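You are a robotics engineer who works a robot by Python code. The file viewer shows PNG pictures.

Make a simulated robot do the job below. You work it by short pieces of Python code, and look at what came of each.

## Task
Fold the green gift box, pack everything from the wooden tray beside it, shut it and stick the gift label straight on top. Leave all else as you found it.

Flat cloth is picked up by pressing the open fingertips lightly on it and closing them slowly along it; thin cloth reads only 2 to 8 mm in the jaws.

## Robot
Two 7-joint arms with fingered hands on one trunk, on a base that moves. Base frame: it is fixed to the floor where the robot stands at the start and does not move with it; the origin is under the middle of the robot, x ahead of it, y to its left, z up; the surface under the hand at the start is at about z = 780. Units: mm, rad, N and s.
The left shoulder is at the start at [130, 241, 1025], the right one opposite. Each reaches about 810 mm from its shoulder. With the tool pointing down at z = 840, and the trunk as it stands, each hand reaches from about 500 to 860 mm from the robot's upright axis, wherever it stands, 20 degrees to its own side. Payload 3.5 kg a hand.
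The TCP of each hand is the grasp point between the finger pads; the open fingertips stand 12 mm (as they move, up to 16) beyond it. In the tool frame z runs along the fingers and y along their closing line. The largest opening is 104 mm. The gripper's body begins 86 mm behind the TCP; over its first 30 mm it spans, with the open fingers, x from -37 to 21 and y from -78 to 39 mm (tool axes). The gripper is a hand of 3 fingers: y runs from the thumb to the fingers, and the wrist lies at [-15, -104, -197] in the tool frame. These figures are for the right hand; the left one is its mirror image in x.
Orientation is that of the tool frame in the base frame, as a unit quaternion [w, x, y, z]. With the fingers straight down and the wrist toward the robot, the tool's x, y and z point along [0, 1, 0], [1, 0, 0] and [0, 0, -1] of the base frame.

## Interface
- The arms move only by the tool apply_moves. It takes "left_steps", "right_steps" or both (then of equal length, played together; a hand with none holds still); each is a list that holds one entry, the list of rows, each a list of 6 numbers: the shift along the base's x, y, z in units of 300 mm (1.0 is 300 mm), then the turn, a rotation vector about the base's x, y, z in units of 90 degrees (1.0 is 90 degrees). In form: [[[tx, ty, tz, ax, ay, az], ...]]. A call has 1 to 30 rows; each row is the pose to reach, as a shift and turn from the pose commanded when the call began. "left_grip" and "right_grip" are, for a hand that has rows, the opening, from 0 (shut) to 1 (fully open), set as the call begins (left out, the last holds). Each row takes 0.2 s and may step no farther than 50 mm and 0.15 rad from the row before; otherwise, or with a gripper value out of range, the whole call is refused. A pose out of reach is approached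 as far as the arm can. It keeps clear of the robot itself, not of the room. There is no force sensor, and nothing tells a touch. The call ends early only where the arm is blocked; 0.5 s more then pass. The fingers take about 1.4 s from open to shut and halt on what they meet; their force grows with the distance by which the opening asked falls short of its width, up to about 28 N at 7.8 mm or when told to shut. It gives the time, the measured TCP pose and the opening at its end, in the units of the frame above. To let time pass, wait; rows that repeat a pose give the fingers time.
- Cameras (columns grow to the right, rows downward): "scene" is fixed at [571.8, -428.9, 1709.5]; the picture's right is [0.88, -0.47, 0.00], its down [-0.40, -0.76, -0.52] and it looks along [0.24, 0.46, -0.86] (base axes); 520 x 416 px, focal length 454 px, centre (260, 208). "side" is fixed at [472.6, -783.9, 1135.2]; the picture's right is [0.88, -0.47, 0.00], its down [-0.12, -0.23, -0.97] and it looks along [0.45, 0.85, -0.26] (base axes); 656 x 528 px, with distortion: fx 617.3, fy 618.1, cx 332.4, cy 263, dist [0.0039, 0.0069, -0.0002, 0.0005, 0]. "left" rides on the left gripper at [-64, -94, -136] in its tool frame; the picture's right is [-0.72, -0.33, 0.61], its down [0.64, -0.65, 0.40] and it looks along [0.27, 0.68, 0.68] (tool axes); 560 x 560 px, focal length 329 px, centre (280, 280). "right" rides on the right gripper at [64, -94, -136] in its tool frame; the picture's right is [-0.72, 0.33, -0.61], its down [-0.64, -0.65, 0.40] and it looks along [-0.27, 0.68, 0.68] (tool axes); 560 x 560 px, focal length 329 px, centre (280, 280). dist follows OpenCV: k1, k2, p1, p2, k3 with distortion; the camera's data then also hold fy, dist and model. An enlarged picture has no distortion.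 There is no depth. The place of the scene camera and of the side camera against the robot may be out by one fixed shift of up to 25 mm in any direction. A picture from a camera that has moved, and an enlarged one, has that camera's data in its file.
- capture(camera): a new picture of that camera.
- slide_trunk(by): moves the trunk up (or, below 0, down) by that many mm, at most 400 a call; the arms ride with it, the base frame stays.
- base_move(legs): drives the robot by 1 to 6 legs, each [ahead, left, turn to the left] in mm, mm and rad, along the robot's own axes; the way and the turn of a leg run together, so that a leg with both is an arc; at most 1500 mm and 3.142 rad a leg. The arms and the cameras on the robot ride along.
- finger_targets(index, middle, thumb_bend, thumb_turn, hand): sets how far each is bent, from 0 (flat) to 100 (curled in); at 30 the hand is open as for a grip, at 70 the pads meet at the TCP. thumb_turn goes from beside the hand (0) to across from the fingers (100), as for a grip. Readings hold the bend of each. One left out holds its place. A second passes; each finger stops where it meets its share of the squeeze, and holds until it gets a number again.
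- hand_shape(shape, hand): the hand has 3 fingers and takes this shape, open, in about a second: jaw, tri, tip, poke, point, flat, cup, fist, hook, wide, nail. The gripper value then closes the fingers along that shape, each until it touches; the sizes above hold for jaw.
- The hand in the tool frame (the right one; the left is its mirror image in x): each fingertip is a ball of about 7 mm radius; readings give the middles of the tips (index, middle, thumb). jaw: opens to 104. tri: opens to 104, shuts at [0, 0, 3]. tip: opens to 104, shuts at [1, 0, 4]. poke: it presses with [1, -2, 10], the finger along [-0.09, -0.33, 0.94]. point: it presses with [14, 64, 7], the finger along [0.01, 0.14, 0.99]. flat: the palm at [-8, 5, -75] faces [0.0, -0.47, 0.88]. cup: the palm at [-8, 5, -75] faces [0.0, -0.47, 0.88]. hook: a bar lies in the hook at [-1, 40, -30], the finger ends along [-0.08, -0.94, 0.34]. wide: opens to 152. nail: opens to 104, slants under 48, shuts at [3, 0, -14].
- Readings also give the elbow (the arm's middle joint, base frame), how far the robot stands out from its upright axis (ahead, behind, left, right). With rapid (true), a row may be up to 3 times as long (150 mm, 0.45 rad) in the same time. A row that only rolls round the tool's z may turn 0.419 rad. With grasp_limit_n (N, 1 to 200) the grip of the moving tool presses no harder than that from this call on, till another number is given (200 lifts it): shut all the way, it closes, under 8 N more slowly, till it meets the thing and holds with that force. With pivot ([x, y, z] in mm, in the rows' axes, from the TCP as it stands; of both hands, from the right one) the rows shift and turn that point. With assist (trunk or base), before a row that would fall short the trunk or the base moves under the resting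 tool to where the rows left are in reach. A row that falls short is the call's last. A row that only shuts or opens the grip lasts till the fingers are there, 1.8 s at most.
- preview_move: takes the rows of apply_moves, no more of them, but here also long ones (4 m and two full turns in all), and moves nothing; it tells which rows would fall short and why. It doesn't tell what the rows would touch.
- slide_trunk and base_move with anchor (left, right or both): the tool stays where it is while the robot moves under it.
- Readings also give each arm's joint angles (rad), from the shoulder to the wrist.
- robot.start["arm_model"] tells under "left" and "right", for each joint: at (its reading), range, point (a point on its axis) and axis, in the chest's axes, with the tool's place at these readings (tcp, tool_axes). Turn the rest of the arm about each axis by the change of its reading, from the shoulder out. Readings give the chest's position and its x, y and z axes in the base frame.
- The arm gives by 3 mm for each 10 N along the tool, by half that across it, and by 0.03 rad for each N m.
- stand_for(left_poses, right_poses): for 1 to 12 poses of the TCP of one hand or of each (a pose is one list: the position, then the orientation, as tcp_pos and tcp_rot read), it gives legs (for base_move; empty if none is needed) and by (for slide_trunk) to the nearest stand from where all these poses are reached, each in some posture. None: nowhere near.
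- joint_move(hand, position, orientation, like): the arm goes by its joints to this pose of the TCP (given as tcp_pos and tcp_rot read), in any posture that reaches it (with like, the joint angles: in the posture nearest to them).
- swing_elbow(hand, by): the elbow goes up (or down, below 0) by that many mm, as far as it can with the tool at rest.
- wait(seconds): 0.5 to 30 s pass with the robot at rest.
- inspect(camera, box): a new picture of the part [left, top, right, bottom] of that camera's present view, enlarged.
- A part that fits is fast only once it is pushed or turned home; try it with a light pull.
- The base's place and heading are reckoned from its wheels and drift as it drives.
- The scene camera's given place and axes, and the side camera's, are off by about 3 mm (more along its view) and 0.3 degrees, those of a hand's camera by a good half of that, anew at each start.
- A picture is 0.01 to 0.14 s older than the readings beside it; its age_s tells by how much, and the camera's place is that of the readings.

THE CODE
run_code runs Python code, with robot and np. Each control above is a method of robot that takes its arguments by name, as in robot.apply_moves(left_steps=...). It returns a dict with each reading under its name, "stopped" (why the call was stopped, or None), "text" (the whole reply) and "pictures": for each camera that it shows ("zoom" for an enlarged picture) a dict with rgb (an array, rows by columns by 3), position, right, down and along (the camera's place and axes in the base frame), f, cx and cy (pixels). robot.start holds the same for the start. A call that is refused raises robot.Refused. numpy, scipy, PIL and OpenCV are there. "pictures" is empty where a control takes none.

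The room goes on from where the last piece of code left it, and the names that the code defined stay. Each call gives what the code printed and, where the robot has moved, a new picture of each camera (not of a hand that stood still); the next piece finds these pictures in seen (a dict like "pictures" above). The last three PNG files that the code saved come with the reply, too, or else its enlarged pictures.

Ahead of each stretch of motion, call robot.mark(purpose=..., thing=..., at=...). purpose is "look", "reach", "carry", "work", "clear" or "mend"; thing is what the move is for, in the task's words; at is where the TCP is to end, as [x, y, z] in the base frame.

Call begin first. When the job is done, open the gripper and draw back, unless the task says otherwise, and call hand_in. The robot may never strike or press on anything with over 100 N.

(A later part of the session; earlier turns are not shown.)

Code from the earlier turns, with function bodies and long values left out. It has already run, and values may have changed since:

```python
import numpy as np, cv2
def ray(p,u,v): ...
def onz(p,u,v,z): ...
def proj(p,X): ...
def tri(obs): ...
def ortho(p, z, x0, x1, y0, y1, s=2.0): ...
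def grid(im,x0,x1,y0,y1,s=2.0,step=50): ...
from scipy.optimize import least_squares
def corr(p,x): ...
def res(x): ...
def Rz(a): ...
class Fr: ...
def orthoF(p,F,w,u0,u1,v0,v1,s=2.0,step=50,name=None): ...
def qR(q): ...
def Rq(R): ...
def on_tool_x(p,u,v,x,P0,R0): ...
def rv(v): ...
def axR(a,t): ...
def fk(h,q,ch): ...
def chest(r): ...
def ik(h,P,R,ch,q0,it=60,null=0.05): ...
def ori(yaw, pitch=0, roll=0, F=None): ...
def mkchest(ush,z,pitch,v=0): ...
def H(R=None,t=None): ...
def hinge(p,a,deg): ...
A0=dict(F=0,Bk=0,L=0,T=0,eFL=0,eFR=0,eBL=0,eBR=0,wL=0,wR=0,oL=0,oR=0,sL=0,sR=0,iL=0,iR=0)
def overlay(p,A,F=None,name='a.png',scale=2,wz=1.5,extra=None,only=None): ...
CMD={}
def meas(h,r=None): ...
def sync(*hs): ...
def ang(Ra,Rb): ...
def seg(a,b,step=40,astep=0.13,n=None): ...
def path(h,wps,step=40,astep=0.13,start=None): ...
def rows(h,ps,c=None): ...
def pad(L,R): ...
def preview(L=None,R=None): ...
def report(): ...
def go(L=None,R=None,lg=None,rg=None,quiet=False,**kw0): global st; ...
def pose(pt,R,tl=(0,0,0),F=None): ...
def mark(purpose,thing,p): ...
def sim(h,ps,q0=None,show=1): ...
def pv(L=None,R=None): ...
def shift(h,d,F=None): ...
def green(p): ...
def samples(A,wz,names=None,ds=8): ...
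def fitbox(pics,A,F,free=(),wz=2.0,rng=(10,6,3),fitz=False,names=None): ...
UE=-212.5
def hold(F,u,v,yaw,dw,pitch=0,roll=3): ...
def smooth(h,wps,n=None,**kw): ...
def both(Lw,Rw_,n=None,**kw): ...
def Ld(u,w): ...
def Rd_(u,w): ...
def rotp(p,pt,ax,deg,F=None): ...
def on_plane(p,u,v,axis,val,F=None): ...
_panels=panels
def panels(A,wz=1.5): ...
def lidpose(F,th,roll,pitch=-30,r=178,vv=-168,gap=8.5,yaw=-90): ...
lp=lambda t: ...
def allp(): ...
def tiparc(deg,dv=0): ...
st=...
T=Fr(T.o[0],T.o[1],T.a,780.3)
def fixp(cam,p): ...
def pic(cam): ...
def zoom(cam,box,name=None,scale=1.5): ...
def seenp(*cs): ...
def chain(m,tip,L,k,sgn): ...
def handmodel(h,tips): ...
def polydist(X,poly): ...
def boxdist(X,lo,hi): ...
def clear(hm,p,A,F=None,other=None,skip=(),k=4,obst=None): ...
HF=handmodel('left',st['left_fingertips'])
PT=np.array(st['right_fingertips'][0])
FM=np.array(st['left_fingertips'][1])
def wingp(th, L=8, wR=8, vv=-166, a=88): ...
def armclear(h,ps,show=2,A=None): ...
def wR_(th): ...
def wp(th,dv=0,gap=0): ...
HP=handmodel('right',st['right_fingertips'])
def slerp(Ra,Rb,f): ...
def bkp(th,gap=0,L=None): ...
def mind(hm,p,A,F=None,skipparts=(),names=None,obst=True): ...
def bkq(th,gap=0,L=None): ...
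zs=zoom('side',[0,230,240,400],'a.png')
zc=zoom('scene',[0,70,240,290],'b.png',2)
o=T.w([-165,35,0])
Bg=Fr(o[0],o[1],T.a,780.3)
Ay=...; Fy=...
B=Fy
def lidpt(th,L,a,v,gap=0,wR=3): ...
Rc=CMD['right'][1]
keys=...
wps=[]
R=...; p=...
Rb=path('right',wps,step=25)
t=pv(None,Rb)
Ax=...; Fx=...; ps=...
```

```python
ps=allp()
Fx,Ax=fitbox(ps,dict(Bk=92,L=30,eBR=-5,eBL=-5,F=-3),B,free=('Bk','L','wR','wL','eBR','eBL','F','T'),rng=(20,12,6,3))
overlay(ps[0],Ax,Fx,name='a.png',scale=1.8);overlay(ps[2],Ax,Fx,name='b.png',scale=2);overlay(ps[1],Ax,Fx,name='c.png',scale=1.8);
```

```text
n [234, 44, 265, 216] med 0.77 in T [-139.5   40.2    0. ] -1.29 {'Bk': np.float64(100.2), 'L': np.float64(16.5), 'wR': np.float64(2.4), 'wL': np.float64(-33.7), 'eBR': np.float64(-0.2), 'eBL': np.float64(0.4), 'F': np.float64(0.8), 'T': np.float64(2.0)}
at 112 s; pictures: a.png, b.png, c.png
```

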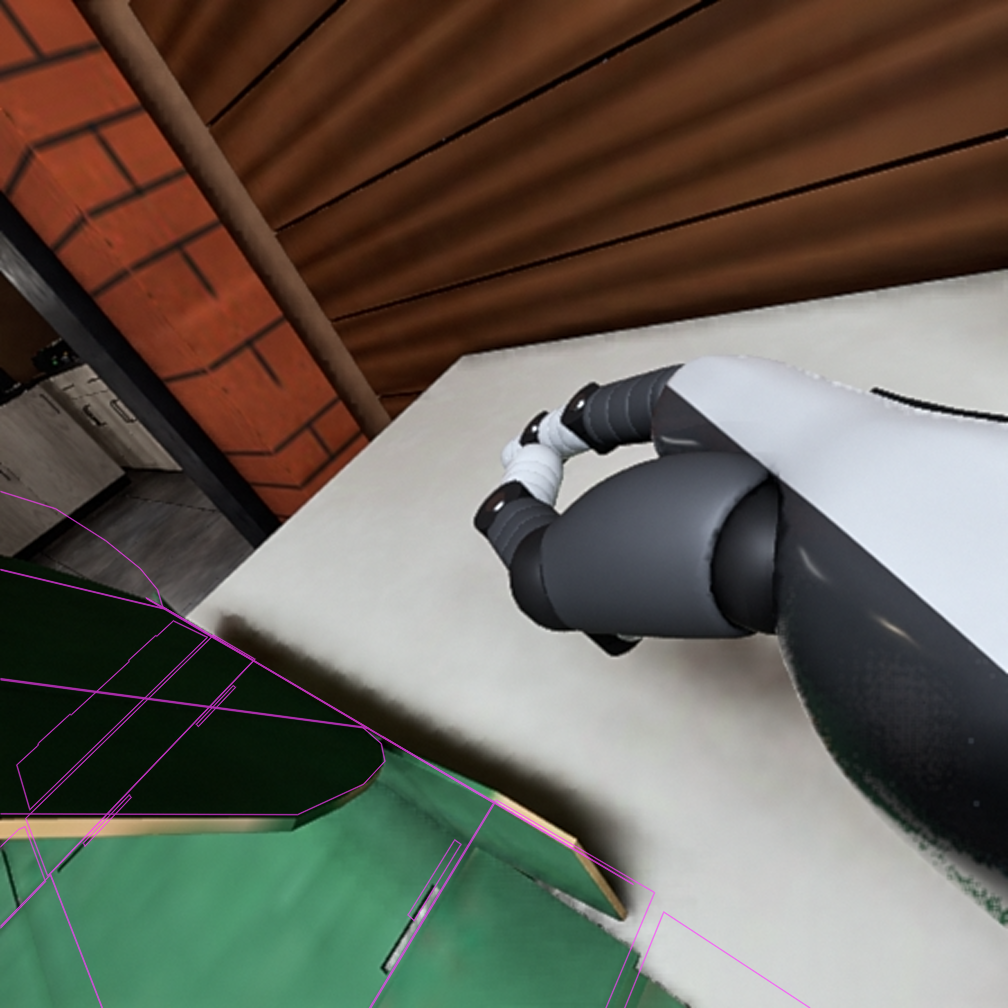

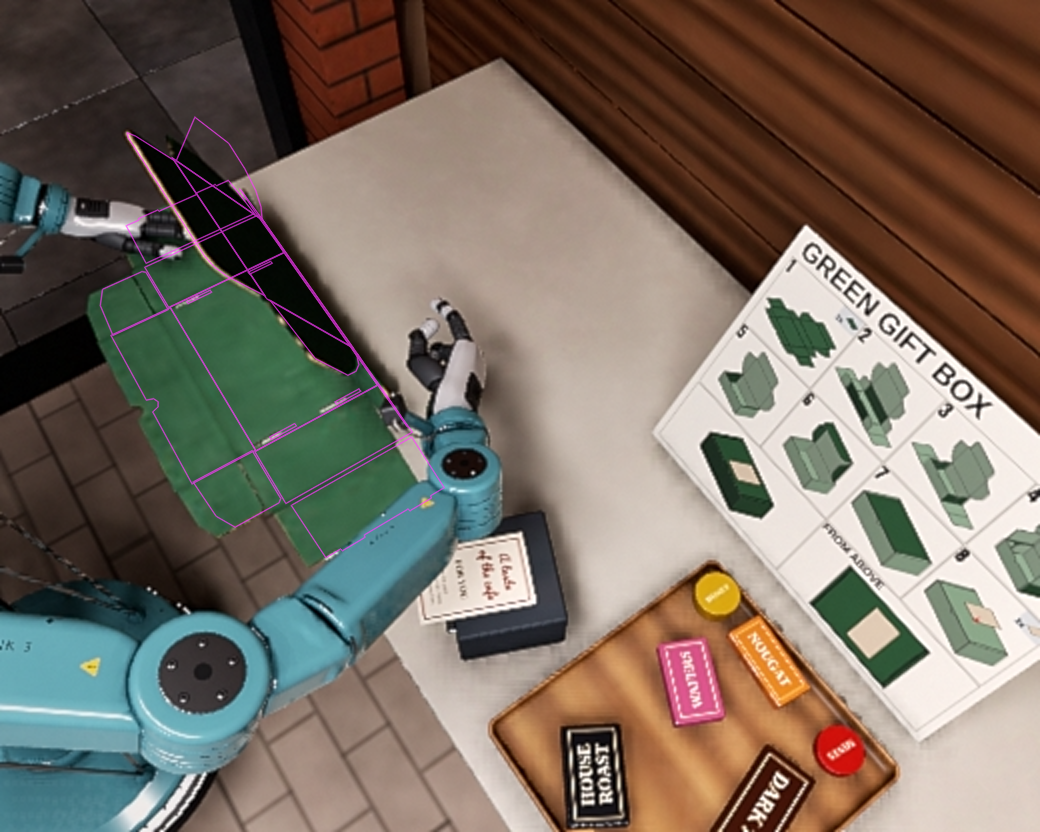

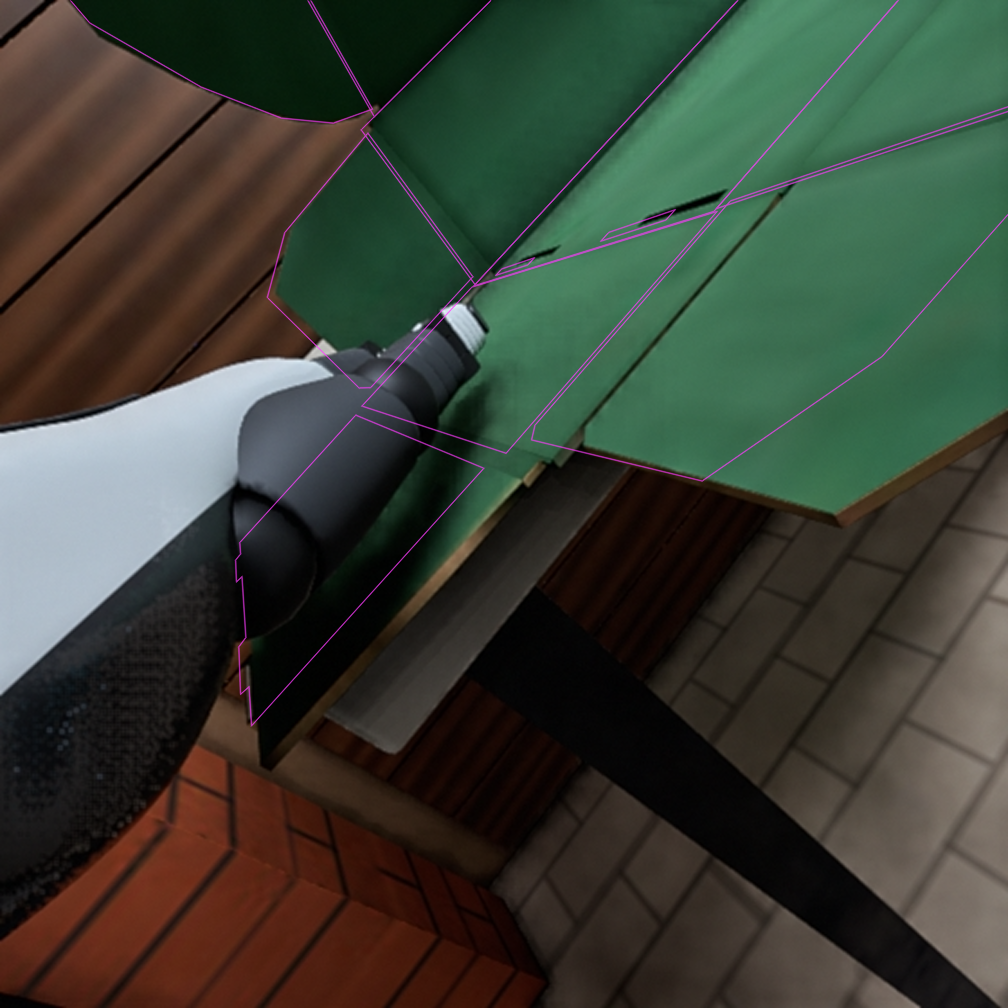

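```python
o=T.w([-155,42,0]);Bg=Fr(o[0],o[1],T.a-0.02,780.3)
Fx,Ax=fitbox(ps,dict(F=-1),Bg,free=('F',),rng=(12,6,3),names=('F','eFL','eFR','oR','iR','iL'))
Fx,Ax=fitbox(ps,{**Ax,**dict(Bk=88,L=28)},Fx,free=('Bk','L','wR','eBR','eBL','F','T'),rng=(8,5,3))
overlay(ps[0],Ax,Fx,name='a.png',scale=1.5);overlay(ps[2],Ax,Fx,name='b.png',scale=2);overlay(ps[1],Ax,Fx,name='c.png',scale=1.5);
```

```text
n [12, 14, 117, 78] med 0.64 in T [-159.2   39.4    0. ] -1.48 {'F': np.float64(-1.4)}
n [148, 53, 275, 258] med 0.75 in T [-159.2   38.8    0. ] -1.62 {'Bk': np.float64(86.1), 'L': np.float64(31.0), 'wR': np.float64(0.6), 'eBR': np.float64(-4.5), 'eBL': np.float64(-7.8), 'F': np.float64(-1.8), 'T': np.float64(1.4)}
at 112 s; pictures: a.png, b.png, c.png
```

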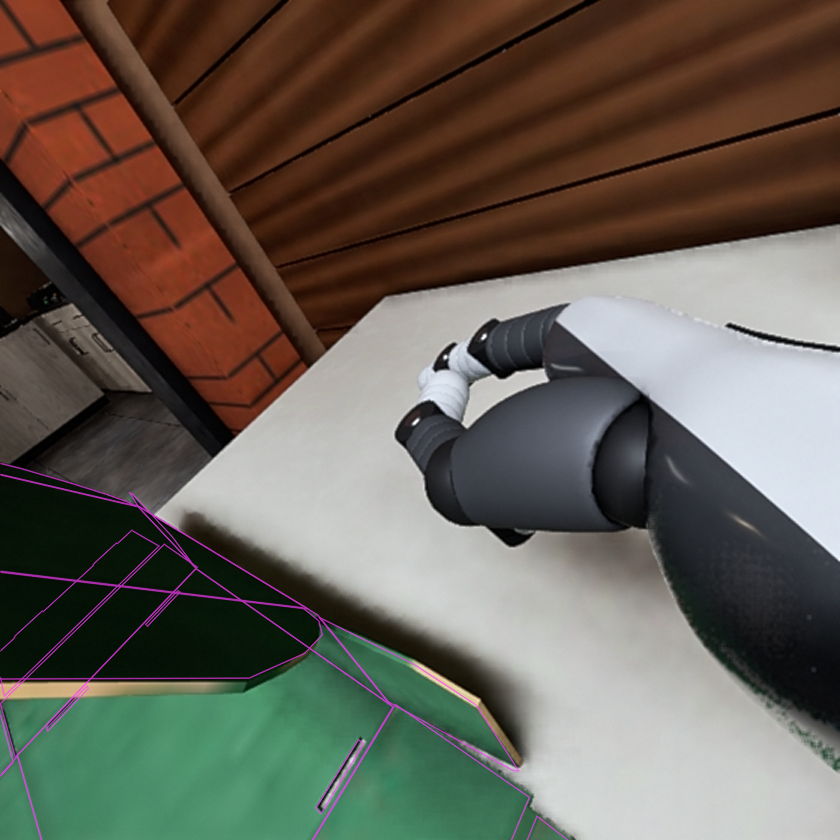

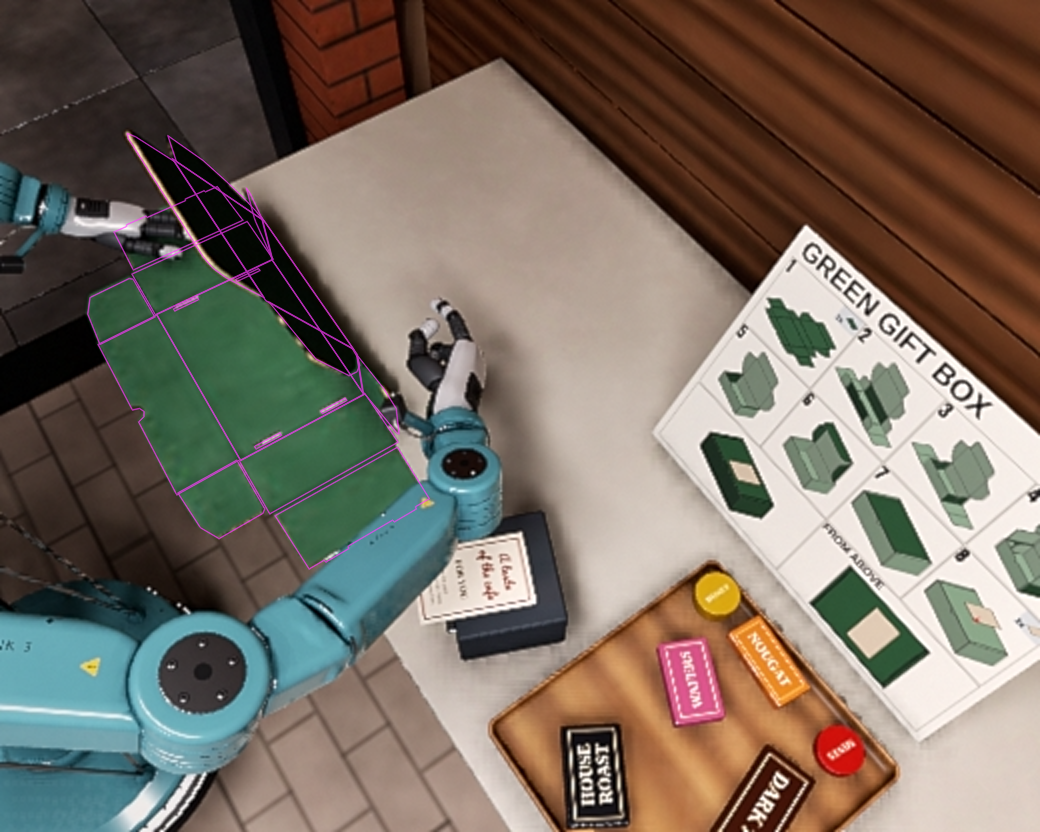

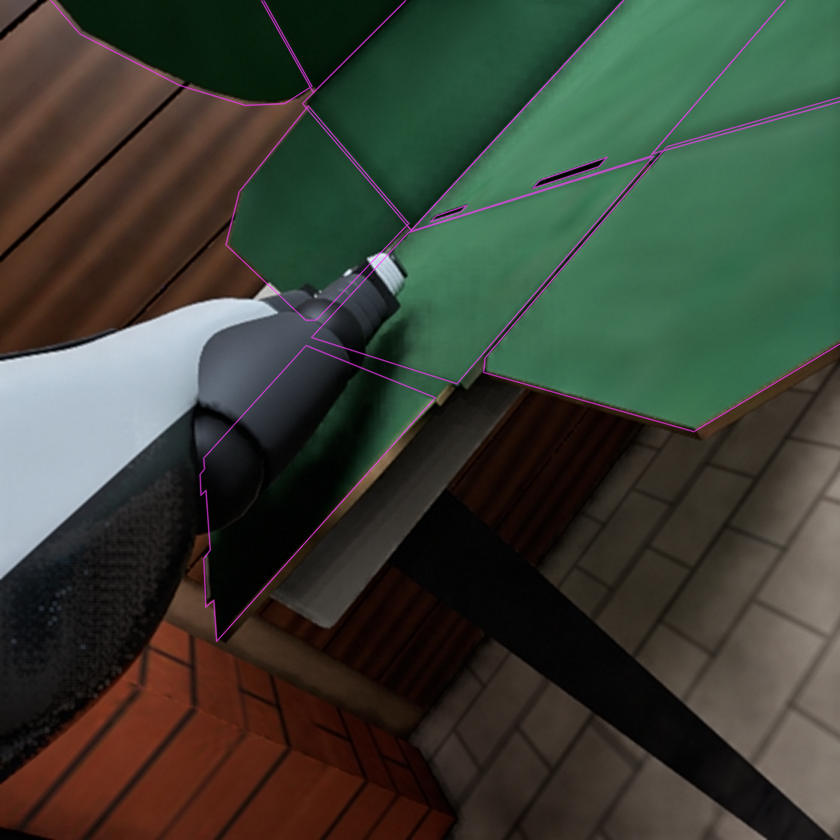

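```python
B=Fx;AX=dict(Bk=86,L=31,eBR=-4.5,eBL=-8,F=-1.5)
RLs=ori(-88,14,-4);Lh_real=pose([52,0,8],ori(-88,16.5,-4),FM);Lh=pose([52,0,10.3-12],RLs,FM);Lh0=pose([52,0,22],RLs,FM)
La=smooth('left',[shift('left',[-8,0,36]),pose([35,120,38],ori(-55,14,-4),FM),pose([50,20,30],ori(-85,14,-4),FM),Lh0]);La+=seg(La[-1],Lh,n=4)
for l in La[1::2]: print('L',clear(HF,l,AX,k=4,skip=['base','table']))
print(pv(La))
def frp(th,gap=0,v=-72,r=None):
    r=np.interp(th,[0,60,150],[60,62,64]) if r is None else r
    M=hinge([-81.5,0,1.5],[0,1,0],th);X=(M@np.array([-81.5-r,v,1.5-8.8-gap,1]))[:3]
    R=ori(np.interp(th,[0,150],[52,38]),np.interp(th,[0,60,150],[54,42,20]),0)
    return pose(X,R,PT)
for th in(0,15,30,50,70,90,110,130,142):
    A={**AX,'F':th};print(th,clear(HP,frp(th),A,other=(HF,Lh_real),skip=[('idx3','F')]),'| L',clear(HF,Lh_real,A,k=2,skip=['base','table','oL','iL']))
Rw=[pose([150,-235,160],CMD['right'][1],PT),pose([-20,-245,150],ori(30,20,35),PT),pose([-175,-150,75],ori(50,48,5),PT),pose([-185,-105,-15],frp(0)[1],PT),frp(0,14)]
Ra=smooth('right',Rw)
for r_ in Ra[::2]: print('R',clear(HP,r_,AX,k=3))
Rb=[frp(t) for t in range(8,143,8)]
print(len(Ra),pv(None,Ra));print(pv(None,Ra[2::3]+Rb));armclear('right',Ra+Rb)
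```

```text
L oL/mid3:22 iL/mid3:26 eFL/th1:40 eBL/mid3:43
L oL/mid3:25 eBL/mid3:38 Bk/mid3:44 eFL/th1:44
L oL/mid3:29 Bk/mid3:38 eBL/mid3:39 eFL/th1:49
L Bk/mid3:30 oL/th2:38 L/mid1:44 eBL/mid1:45
L wL/flange:7 L/palm:21 Bk/palm:22 eBL/palm:22
L wL/flange:0 eBL/palm:7 Bk/palm:13 L/palm:16
L wL/wrist:4 eBL/flange:5 Bk/palm:12 oL/th1:17
ok
0 F/idx2:-9 eFR/mid1:-4 base/idx3:52 oR/mid1:65 | L eBL/flange:4 wL/wrist:11
15 F/idx2:-9 eFR/mid1:0 base/idx3:52 oR/mid1:64 | L eBL/flange:4 wL/wrist:11
30 F/idx2:-6 eFR/mid1:5 base/idx3:52 oR/mid1:63 | L eBL/flange:4 wL/wrist:11
50 F/idx2:-2 eFR/mid1:11 base/idx3:52 oR/mid1:61 | L eBL/flange:4 wL/wrist:11
70 F/idx2:1 eFR/mid1:17 base/idx3:52 oR/mid1:60 | L eBL/flange:4 wL/wrist:11
90 F/idx2:5 eFR/mid1:20 base/idx3:53 oR/mid1:58 | L eBL/flange:4 wL/wrist:11
110 F/idx2:8 eFR/mid1:22 base/idx3:52 oR/mid1:57 | L eBL/flange:4 wL/wrist:11
130 F/idx2:10 eFR/mid1:23 base/idx3:44 table/idx3:47 | L eBL/flange:4 wL/wrist:11
142 F/idx2:11 eFR/mid1:23 base/idx3:36 table/idx3:39 | L eBL/flange:4 wL/wrist:11
R stand/wrist:65 wR/th2:68 label/wrist:68
R stand/palm:80 label/palm:80 wR/idx3:81
R wR/idx3:47 label/mid2:81 stand/mid2:87
R wR/idx3:65 label/mid2:93 stand/mid1:111
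R wR/idx2:106 iR/mid2:108 table/mid1:118
R eFR/mid1:85 iR/mid1:96 oR/idx3:97
R eFR/mid1:50 F/idx3:55 oR/idx3:100
R F/idx3:12 eFR/idx3:20 base/idx3:91
R F/idx1:-5 eFR/mid1:2 base/idx3:55
17 ok
ok
arm (87, 'label', 0) q_end [-0.05  0.17 -0.26  2.23  0.44 -0.97 -0.36] err 0.0 elb [-453. -335.   81.]
at 112 s; pictures: scene, side
```

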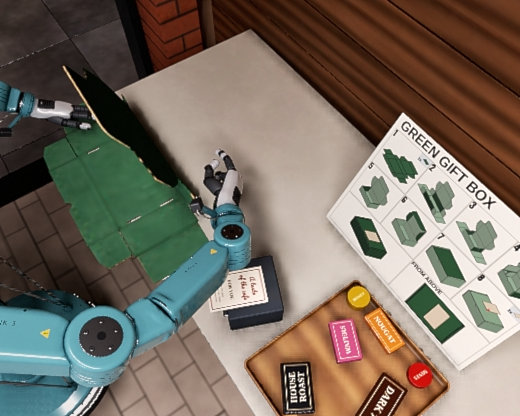

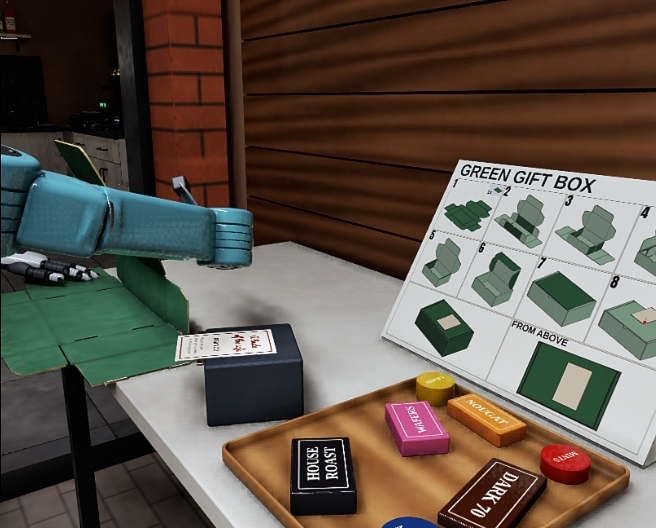

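```python
RLs=ori(-82,14,-4);Lh_real=pose([52,0,8],ori(-82,16.5,-4),FM);Lh=pose([52,0,10.3-12],RLs,FM);Lh0=pose([52,0,22],RLs,FM)
La=smooth('left',[shift('left',[-8,0,36]),pose([35,120,38],ori(-50,14,-4),FM),pose([48,20,28],ori(-76,14,-4),FM),Lh0]);La+=seg(La[-1],Lh,n=4)
for l in La[-8:]: print('L',clear(HF,l,AX,k=3,skip=['base','table','oL']))
def frp(th,gap=0,v=-62,r=None):
    r=np.interp(th,[0,60,150],[63,62,64]) if r is None else r
    gap+=np.interp(th,[0,30,60],[6,4,0])
    M=hinge([-81.5,0,1.5],[0,1,0],th);X=(M@np.array([-81.5-r,v,1.5-8.8-gap,1]))[:3]
    R=ori(np.interp(th,[0,150],[38,38]),np.interp(th,[0,60,150],[60,42,20]),0)
    return pose(X,R,PT)
for th in(0,15,30,50,70,90,110,130,142):
    A={**AX,'F':th};print(th,clear(HP,frp(th),A,other=(HF,Lh_real),skip=[('idx3','F')],k=3),'| L',clear(HF,Lh_real,A,k=2,skip=['base','table','oL','iL','eBL','wL','Bk','L']))
Rw=[pose([150,-235,160],CMD['right'][1],PT),pose([-20,-245,150],ori(28,20,35),PT),pose([-175,-140,75],ori(40,50,5),PT),pose([-182,-92,-22],frp(0)[1],PT),frp(0,8)]
Ra=smooth('right',Rw)
for r_ in Ra[-5:]: print('R',clear(HP,r_,AX,k=3))
Rb=[frp(t) for t in range(8,143,8)]
print(len(Ra),pv(La,Ra));print(pv(None,Ra[1::2]+Ra[-1:]+Rb))
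```

```text
L Bk/mid3:31 L/mid1:49 eBL/mid1:51
L Bk/mid3:28 wL/flange:43 L/mid1:44
L wL/flange:16 Bk/mid3:24 L/palm:32
L wL/wrist:4 Bk/mid3:22 L/palm:25
L wL/wrist:5 Bk/mid3:22 eBL/palm:26
L wL/wrist:6 Bk/mid3:21 eBL/palm:25
L wL/wrist:7 Bk/mid3:21 eBL/flange:24
L wL/wrist:9 Bk/mid2:21 eBL/flange:23
0 F/idx2:-2 eFR/mid1:18 base/idx3:56 | L F/th2:60 eFL/cam:61
15 F/idx2:-1 eFR/mid1:20 base/idx3:55 | L F/th2:60 eFL/cam:60
30 F/idx2:1 eFR/mid1:22 base/idx3:54 | L eFL/cam:58 F/th2:60
50 F/idx2:1 eFR/mid1:22 base/idx3:53 | L eFL/cam:53 F/th2:59
70 F/idx2:3 eFR/mid1:25 base/idx3:52 | L eFL/cam:39 F/th2:59
90 F/idx2:6 eFR/mid1:26 base/idx3:53 | L eFL/cam:20 F/th2:56
110 F/idx2:8 eFR/mid1:26 base/idx3:52 | L eFL/cam:3 F/th1:44
130 F/idx2:10 eFR/mid1:26 base/idx3:44 | L eFL/cam:5 F/th1:23
142 F/idx2:11 eFR/mid1:25 base/idx3:36 | L F/th1:6 eFL/th1:7
R eFR/mid1:51 F/idx3:53 oR/idx3:100
R F/idx3:22 eFR/idx3:24 oR/idx3:90
R F/idx3:12 eFR/idx3:25 base/idx3:90
R F/idx2:8 eFR/idx1:30 base/idx3:72
R F/idx2:3 eFR/mid1:22 base/idx3:58
17 ok
ok
at 112 s; pictures: scene, side
```

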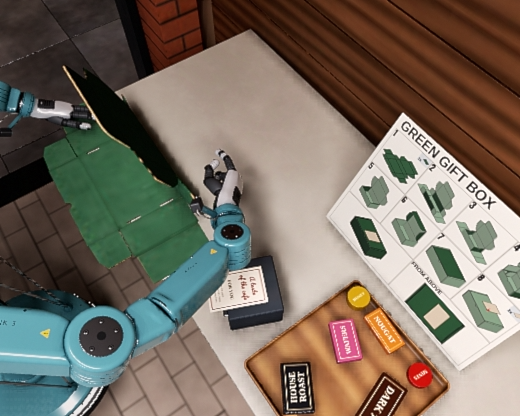

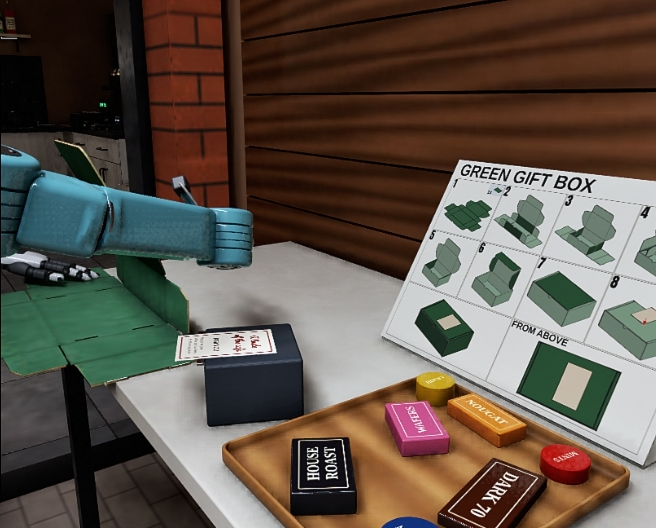

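```python
Lh_real=pose([54,12,8],ori(-82,16.5,-4),FM);Lh=pose([54,12,10.3-12],RLs,FM);Lh0=pose([54,12,22],RLs,FM)
La=smooth('left',[shift('left',[-8,0,36]),pose([35,120,38],ori(-50,14,-4),FM),pose([49,30,28],ori(-76,14,-4),FM),Lh0],n=13);La+=seg(La[-1],Lh,n=4)
t=pv(La,Ra);print(t)
if t=='ok':
    mark('reach','green gift box: base and front wall',Ra[-1])
    go(La,Ra)
    ps=allp()
    Fx,Ax=fitbox(ps,AX,B,free=('Bk','L','F'),rng=(8,5,3))
```

```text
ok
["left joints allow a turn about the tool's z of: [0.349, -0.524]", "right joints allow a turn about the tool's z of: [1.396, -4.538]"]
l tcp [ 29.5 108.1 -41.1] meas-cmd [ 1.6 -0.3  4.1] rot [-1.5 -0.7  0. ] open 0.0 q [1.08, 0.56, -1.22, 0.98, 2.11, -1.03, -1.5]
   tips [[32.4, 21.1, 9.6], [54.7, 12.6, 7.8], [-1.2, 62.5, 21.1]] [0.0, 0.0, 70.0, 0.0]
r tcp [-161.4  -90.2  -75. ] meas-cmd [-1.3  2.2  2. ] rot [ 0.3 -0.2 -0.2] open 0.0 q [-0.08, 0.48, -0.87, 1.53, 0.51, 0.74, -0.33]
   tips [[-145.6, -60.2, -20.1], [-197.0, -130.9, -52.6], [-179.1, -81.0, -35.5]] [29.0, 100.0, 99.0, 87.0]
n [111, 121, 269, 262] med 0.77 in T [-162.9   41.1    0. ] -0.15 {'Bk': np.float64(85.8), 'L': np.float64(29.9), 'F': np.float64(-1.6)}
at 116 s; pictures: scene, right, left, side
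```

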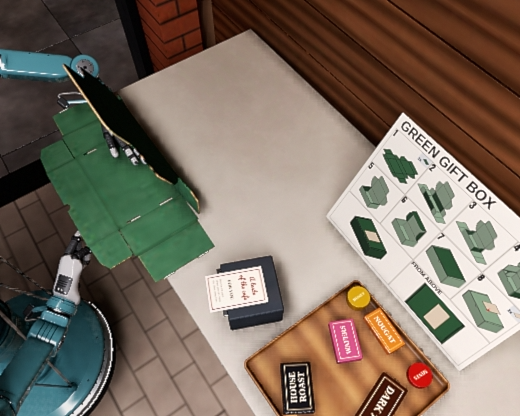

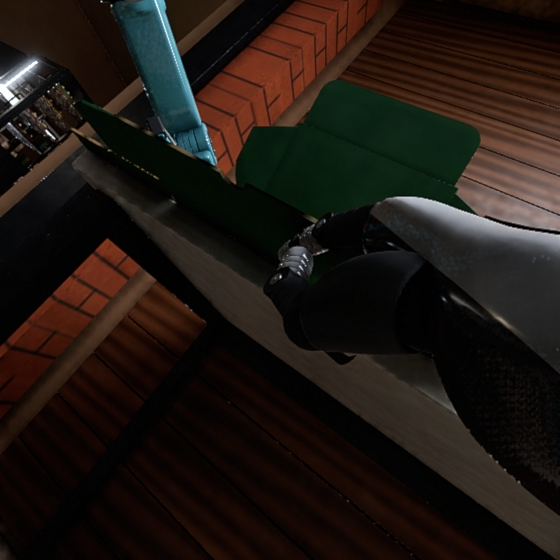

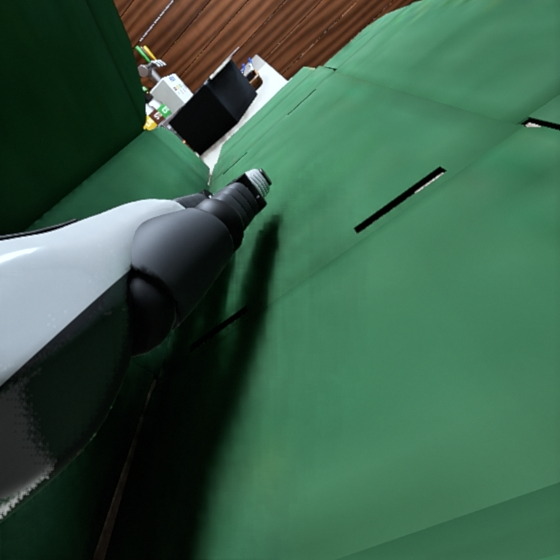

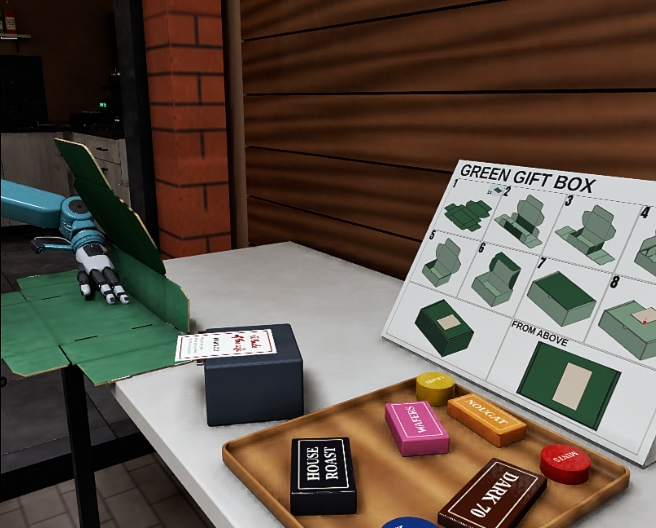

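```python
B=Fx;AX.update(Bk=85.8,L=30)
Rb=[frp(0,3)]+[frp(t) for t in range(8,137,8)]
t=pv(None,Rb);print(t)
if t=='ok':
    mark('work','green gift box: front wall',Rb[-1])
    go(None,Rb)
    ps=allp()
    Fx,Ax=fitbox(ps,{**AX,'F':135},B,free=('F','eFL','eFR','tilt'),rng=(12,8,5,3))
    overlay(ps[3],Ax,Fx,name='a.png',scale=1.8);
```

```text
ok
["right joints allow a turn about the tool's z of: [0.349, -5.061]"]
l tcp [ 45.1 104.3 -31.2] meas-cmd [10.8 -1.1 14. ] rot [-3.3  0.9  3.2] open 96.0 q [1.08, 0.56, -1.2, 0.96, 2.14, -1.03, -1.47]
   tips [[56.5, 20.3, 21.9], [74.5, 11.7, 17.1], [19.7, 58.2, 33.9]] [0.0, 0.0, 70.0, 0.0]
r tcp [ -82.9 -110.2   25.7] meas-cmd [-4.1 -1.2 -0.1] rot [ 0.1 -0.5  1. ] open 96.1 q [-0.04, 0.24, -0.34, 2.24, 0.41, -0.93, -0.27]
   tips [[-50.6, -66.1, 47.8], [-99.4, -136.5, 75.4], [-81.5, -85.4, 62.3]] [32.0, 100.0, 99.0, 87.0]
n [60, 40, 232, 103] med 1.8 in T [-159.2   47.6    0. ] -0.38 {'F': np.float64(155.9), 'eFL': np.float64(-63.1), 'eFR': np.float64(-26.8), 'tilt': np.float64(4.3)}
at 121 s; pictures: scene, right, left, side, a.png
```

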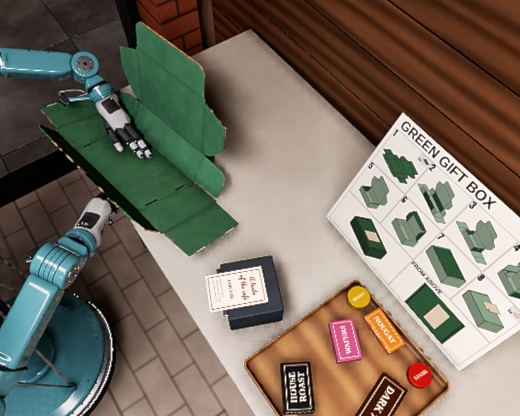

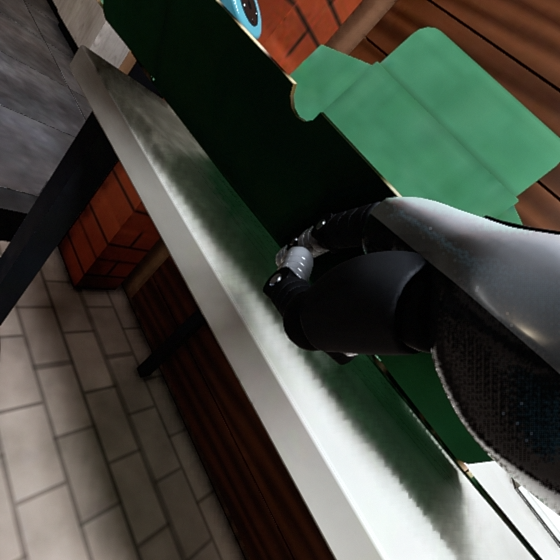

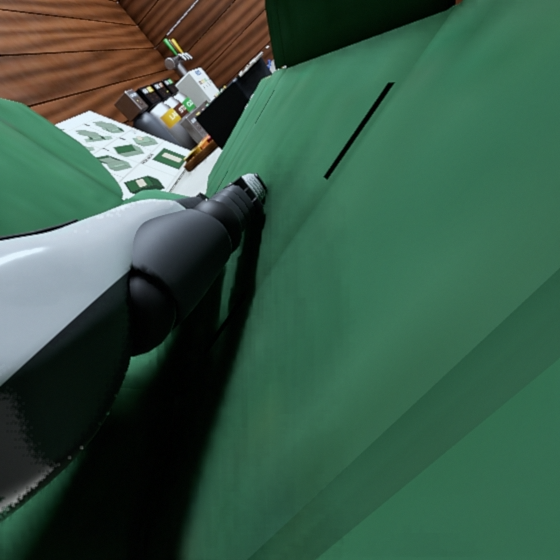

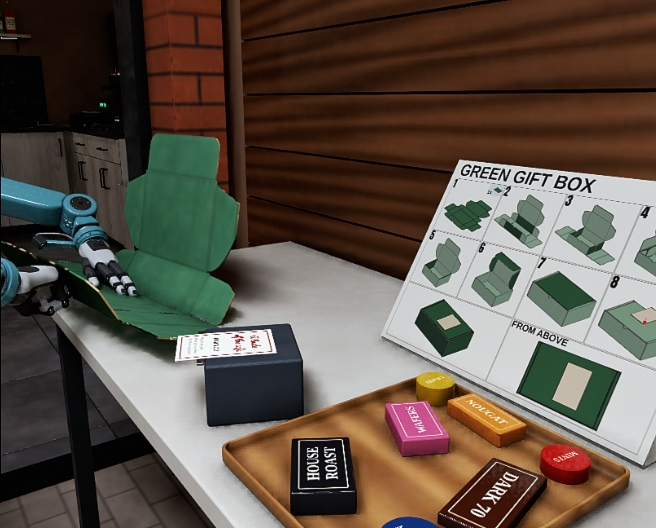

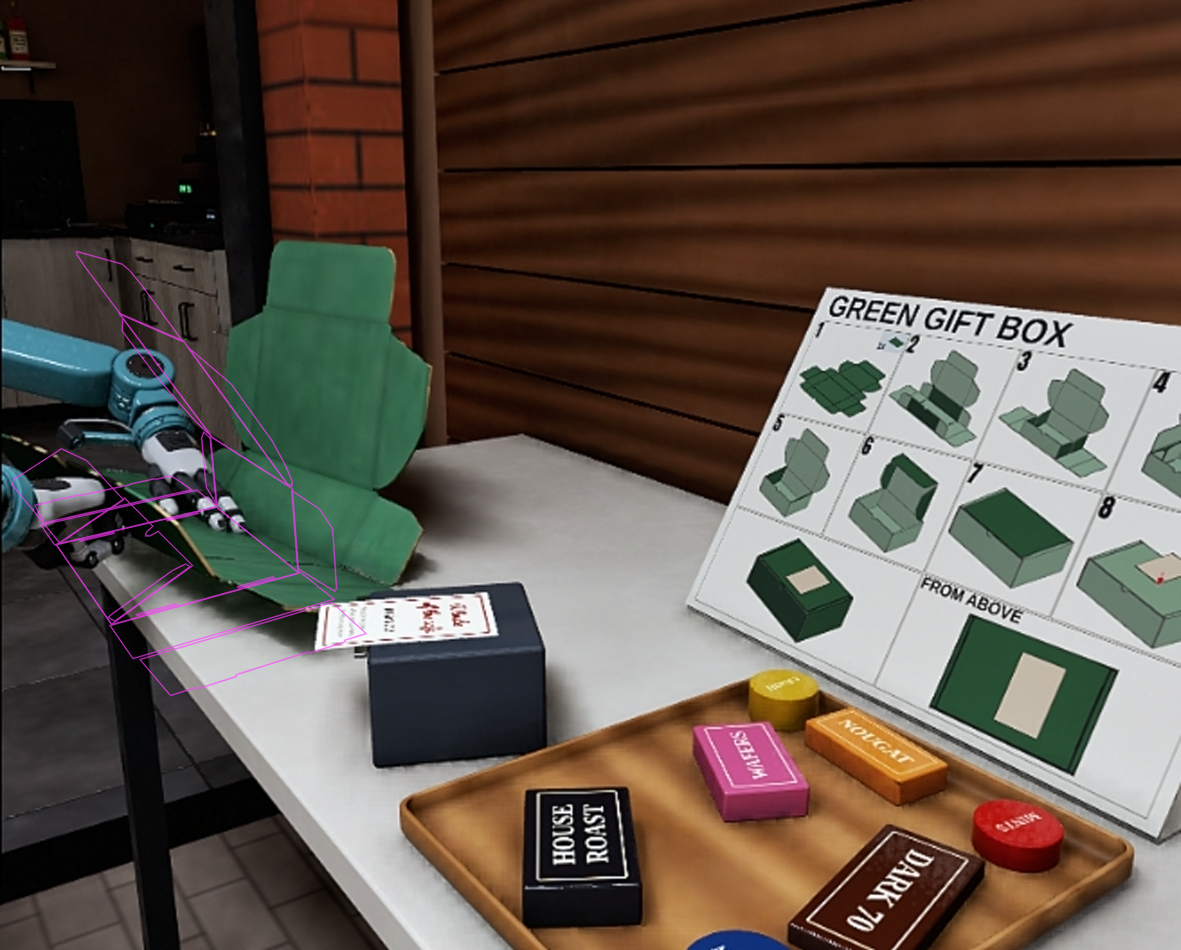

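```python
def panels(A,wz=1.5):
    P=_panels({k:v for k,v in A.items() if k in A0},wz)
    if A.get('tilt'):
        M=hinge([UE-T.l(B.o)[0],0,-1],[0,-1,0],A['tilt']);P={k:v@M[:3,:3].T+M[:3,3] for k,v in P.items()}
    if A.get('tb'):
        M=hinge([82,0,0],[0,1,0],A['tb']);P={k:v@M[:3,:3].T+M[:3,3] for k,v in P.items()}
    return P
zs=zoom('side',[0,120,300,370],'a.png');zc=zoom('scene',[20,10,280,270],'b.png',2)
```

```text
at 121 s; pictures: a.png, b.png
```

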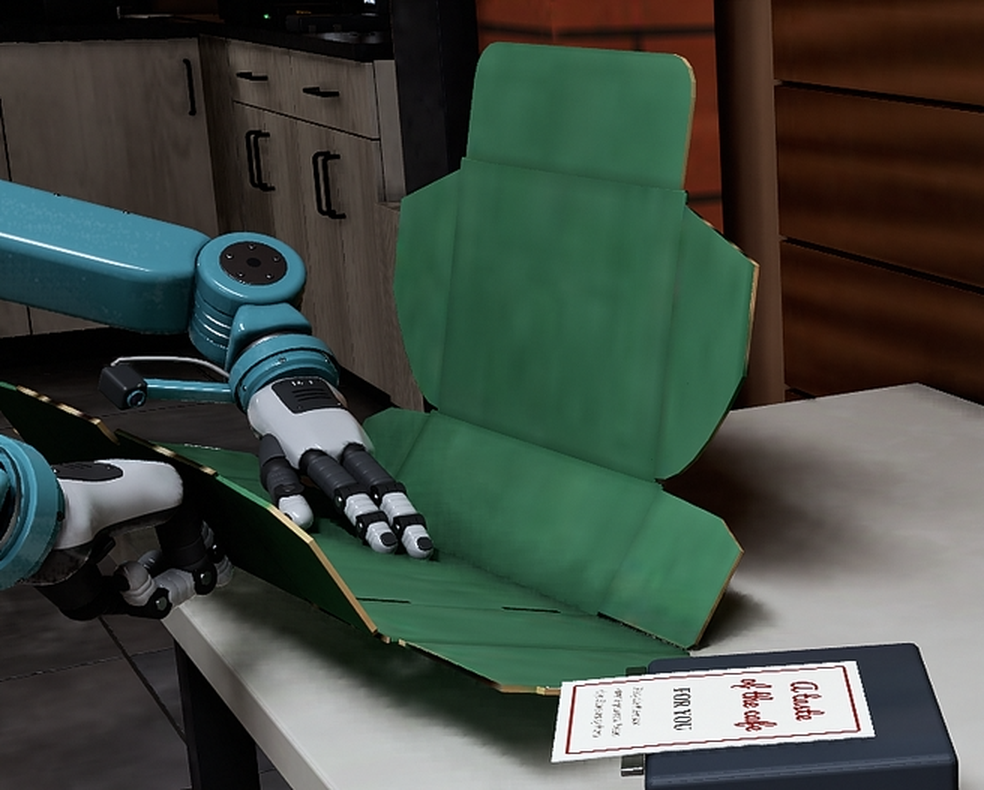

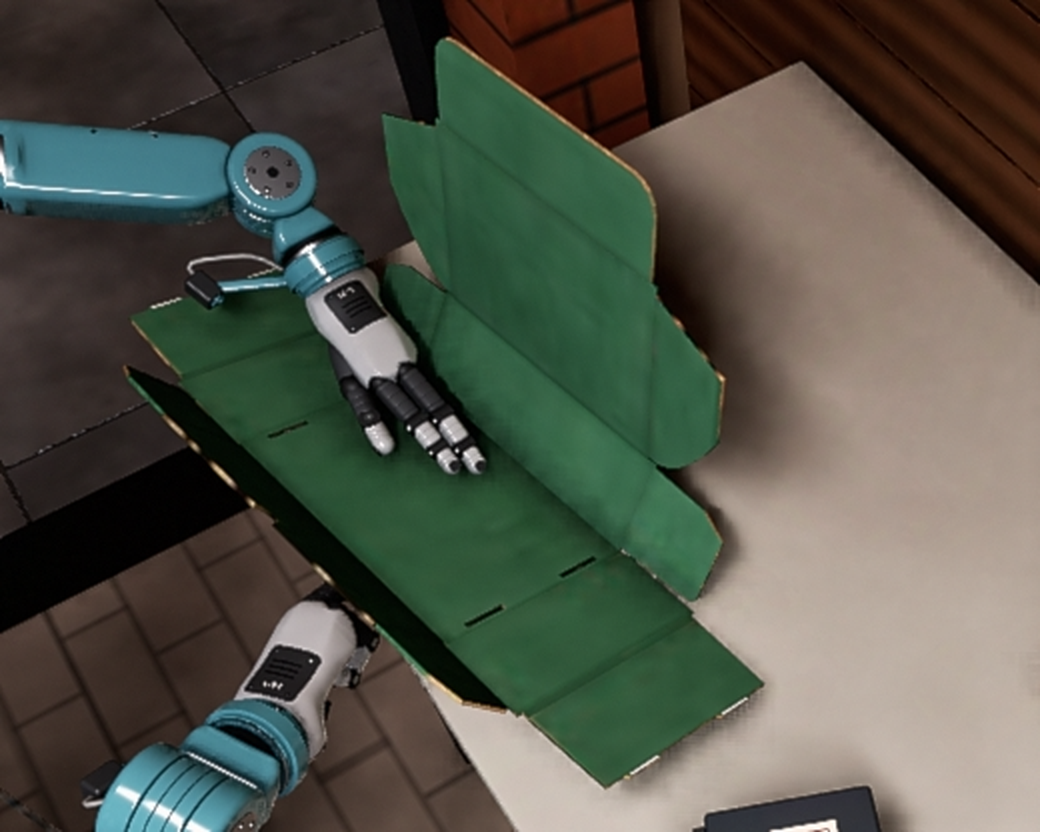

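```python
def fitpts(obs,A,F,free,wz=1.5):
    # obs: (picture, scale, panel, corner index, u, v)
    def mk(x): return Fr(x[0],x[1],x[2]/200,F.o[2]),{**A,**dict(zip(free,x[3:]))}
    x0=np.r_[F.o[:2],F.a*200,[A.get(k,0) for k in free]]
    def res(x):
        Fx,Ax=mk(x);P=panels(Ax,wz)
        return np.r_[np.concatenate([proj(p,Fx.w(P[n][i]))-np.array([u,v])/s for p,s,n,i,u,v in obs]),(x[3:]-x0[3:])*0.02]
    so=least_squares(res,x0,loss='soft_l1');Fx,Ax=mk(so.x)
    print('res',np.round(np.linalg.norm(so.fun[:2*len(obs)].reshape(-1,2),axis=1),1),'in T',np.round(T.l(Fx.o),1),round(np.degrees(Fx.a-T.a),2),{k:round(float(Ax[k]),1) for k in free})
    return Fx,Ax
obs=[(zc,2,'iR',1,606,786),(zc,2,'iR',10,763,683),(zc,2,'iL',1,132,318),(zc,2,'eBR',3,721,541),(zs,1.5,'eBR',3,742,552),(zc,2,'wR',5,722,377),(zs,1.5,'wR',5,756,262),(zc,2,'wL',5,384,115),(zs,1.5,'wL',5,401,201),(zc,2,'eFL',3,126,368),(zs,1.5,'eFR',3,312,540),(zs,1.5,'eFR',2,378,632),(zs,1.5,'iR',1,500,688),(zs,1.5,'Bk',1,660,484),(zc,2,'Bk',1,655,467)]
o=T.w([-125,45,0]);Bg=Fr(o[0],o[1],T.a+0.12,780.3)
Fx,Ax=fitpts(obs,dict(tb=18,Bk=75,L=22,F=42,eBR=-4,eBL=-8),Bg,('tb','Bk','L','F','eFR','oR','oL'))
Fx,Ax=fitbox([zs,zc],Ax,Fx,free=('tb','Bk','L','F','eFR','eFL','oR','oL'),rng=(6,3))
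overlay(zs,Ax,Fx,name='a.png',scale=1.5);
for h,hm in(('right',HP),('left',HF)):
    p,R=meas(h);print(np.round(Fx.l(np.array(st[h+'_fingertips'])@R.T+p),1).tolist(),clear(hm,(p,R),Ax,Fx,k=5))
print({k:np.round(v).tolist() for k,v in panels(Ax).items() if k in('F',)})
```

```text
res [0.7 0.6 0.6 1.3 2.3 2.3 1.3 2.  3.7 1.4 1.3 0.7 0.3 1.5 0.9] in T [-138.4   39.2    0. ] 10.19 {'tb': 17.2, 'Bk': 72.1, 'L': 24.8, 'F': 44.6, 'eFR': 0.3, 'oR': 1.2, 'oL': 4.0}
n [216, 313] med 0.76 in T [-139.8   38.7   -0. ] 10.47 {'tb': np.float64(17.4), 'Bk': np.float64(71.0), 'L': np.float64(25.2), 'F': np.float64(46.1), 'eFR': np.float64(-2.9), 'eFL': np.float64(-1.0), 'oR': np.float64(1.2), 'oL': np.float64(4.2)}
[[-84.1, -49.2, 47.8], [-145.1, -109.4, 75.4], [-118.1, -62.4, 62.3]] F/idx2:-5 base/idx3:-2 eFR/palm:16 oR/mid1:44 table/idx3:44
[[37.0, 16.1, 21.9], [53.2, 4.3, 17.1], [7.8, 60.1, 33.9]] base/idx3:-7 oL/th1:0 table/mid3:10 iL/cam:18 Bk/mid3:24
{'F': [[-74.0, -126.0, 50.0], [-109.0, -126.0, 121.0], [-109.0, -10.0, 121.0], [-106.0, -7.0, 114.0], [-104.0, 0.0, 111.0], [-106.0, 7.0, 114.0], [-109.0, 10.0, 121.0], [-109.0, 126.0, 121.0], [-74.0, 126.0, 50.0]]}
at 121 s; pictures: a.png
```

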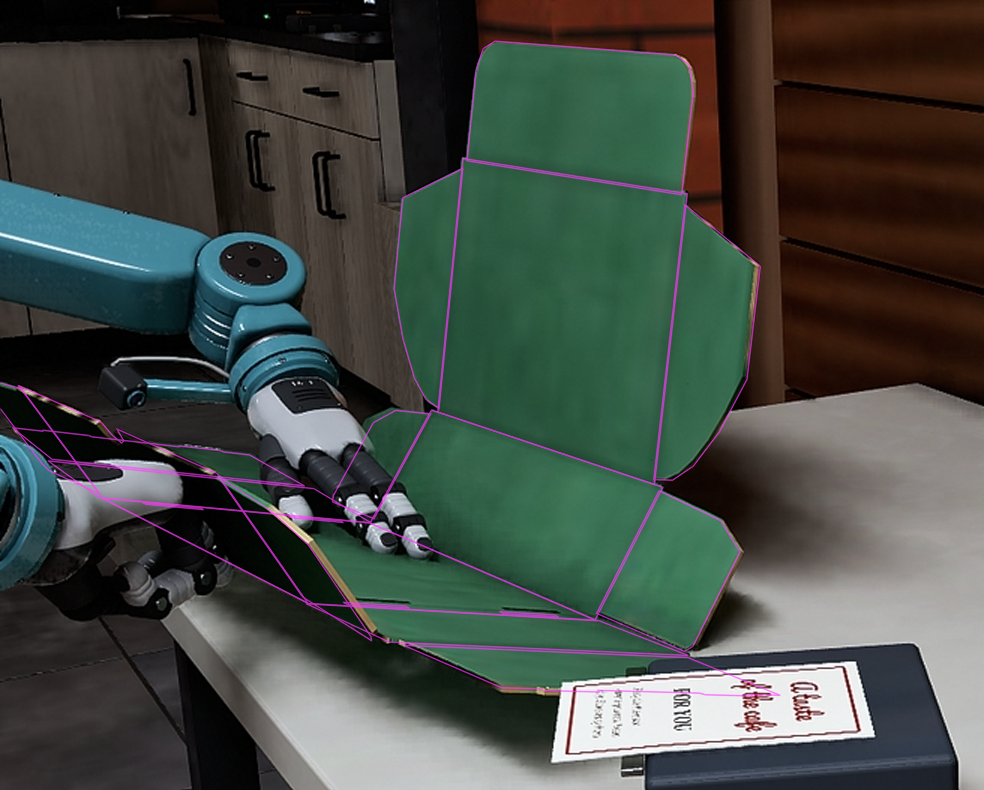

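```python
B=Fx
cur=B.l(CMD['right'][0]+CMD['right'][1]@PT);print(cur)
Rw=[pose([-108,-52,44],slerp(CMD['right'][1],frp(30)[1],0.4),PT),pose([-135,-55,30],slerp(CMD['right'][1],frp(30)[1],0.8),PT),frp(14,4,v=-58)]
Ra=smooth('right',Rw,n=9)
t=pv(None,Ra);print(t,[clear(HP,r_,None,k=1) for r_ in Ra])
if t=='ok':
    mark('mend','green gift box: front wall',Ra[-1])
    go(None,Ra)
    ps=allp()
    o=T.w([-145,39,0]);Bg=Fr(o[0],o[1],T.a+0.15,780.3)
    Fx,Ax=fitbox(ps,dict(F=22),Bg,free=('F',),rng=(14,8,4),names=('F','eFL','eFR','oR','iR','iL'))
    Fx,Ax=fitbox(ps,{**AX,**Ax,'Bk':80,'L':28},Fx,free=('Bk','L','F'),rng=(20,10,5,3))
    overlay(ps[3],Ax,Fx,name='a.png',scale=1.8);
```

```text
[-74.77237126 -46.71700292  52.07548924]
ok ['table/idx3:42', 'table/idx3:40', 'table/idx3:40', 'table/idx3:42', 'table/idx3:44', 'table/idx3:47', 'table/idx3:48', 'table/idx3:50', 'table/idx3:52']
["right joints allow a turn about the tool's z of: [2.443, -2.269]"]
l tcp [ 32.3 102.1 -39.7] meas-cmd [ 1.4 -1.6  5.5] rot [-1.8  0.2  0.2] open 0.0 q [1.08, 0.56, -1.22, 0.97, 2.12, -1.04, -1.5]
   tips [[12.1, 19.8, 7.8], [39.1, 5.4, 8.9], [-7.7, 64.5, 23.1]] [3.0, 0.0, 70.0, 0.0]
r tcp [-165.4  -92.8  -53. ] meas-cmd [ 0.1 -2.   0.9] rot [ 0.4 -0.   0.2] open 96.1 q [0.27, 0.78, -1.17, 1.63, 0.72, 0.66, -0.21]
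   tips [[-146.9, -61.1, 0.6], [-199.3, -132.8, -26.7], [-180.7, -82.0, -13.0]] [28.0, 100.0, 99.0, 87.0]
n [36, 66, 149, 91] med 0.59 in T [-160.3   39.2    0. ] 9.47 {'F': np.float64(19.4)}
n [51, 132, 294, 175] med 1.01 in T [-159.9   37.1    0. ] 9.43 {'Bk': np.float64(68.3), 'L': np.float64(38.3), 'F': np.float64(19.4)}
at 123 s; pictures: scene, right, left, side, a.png
```

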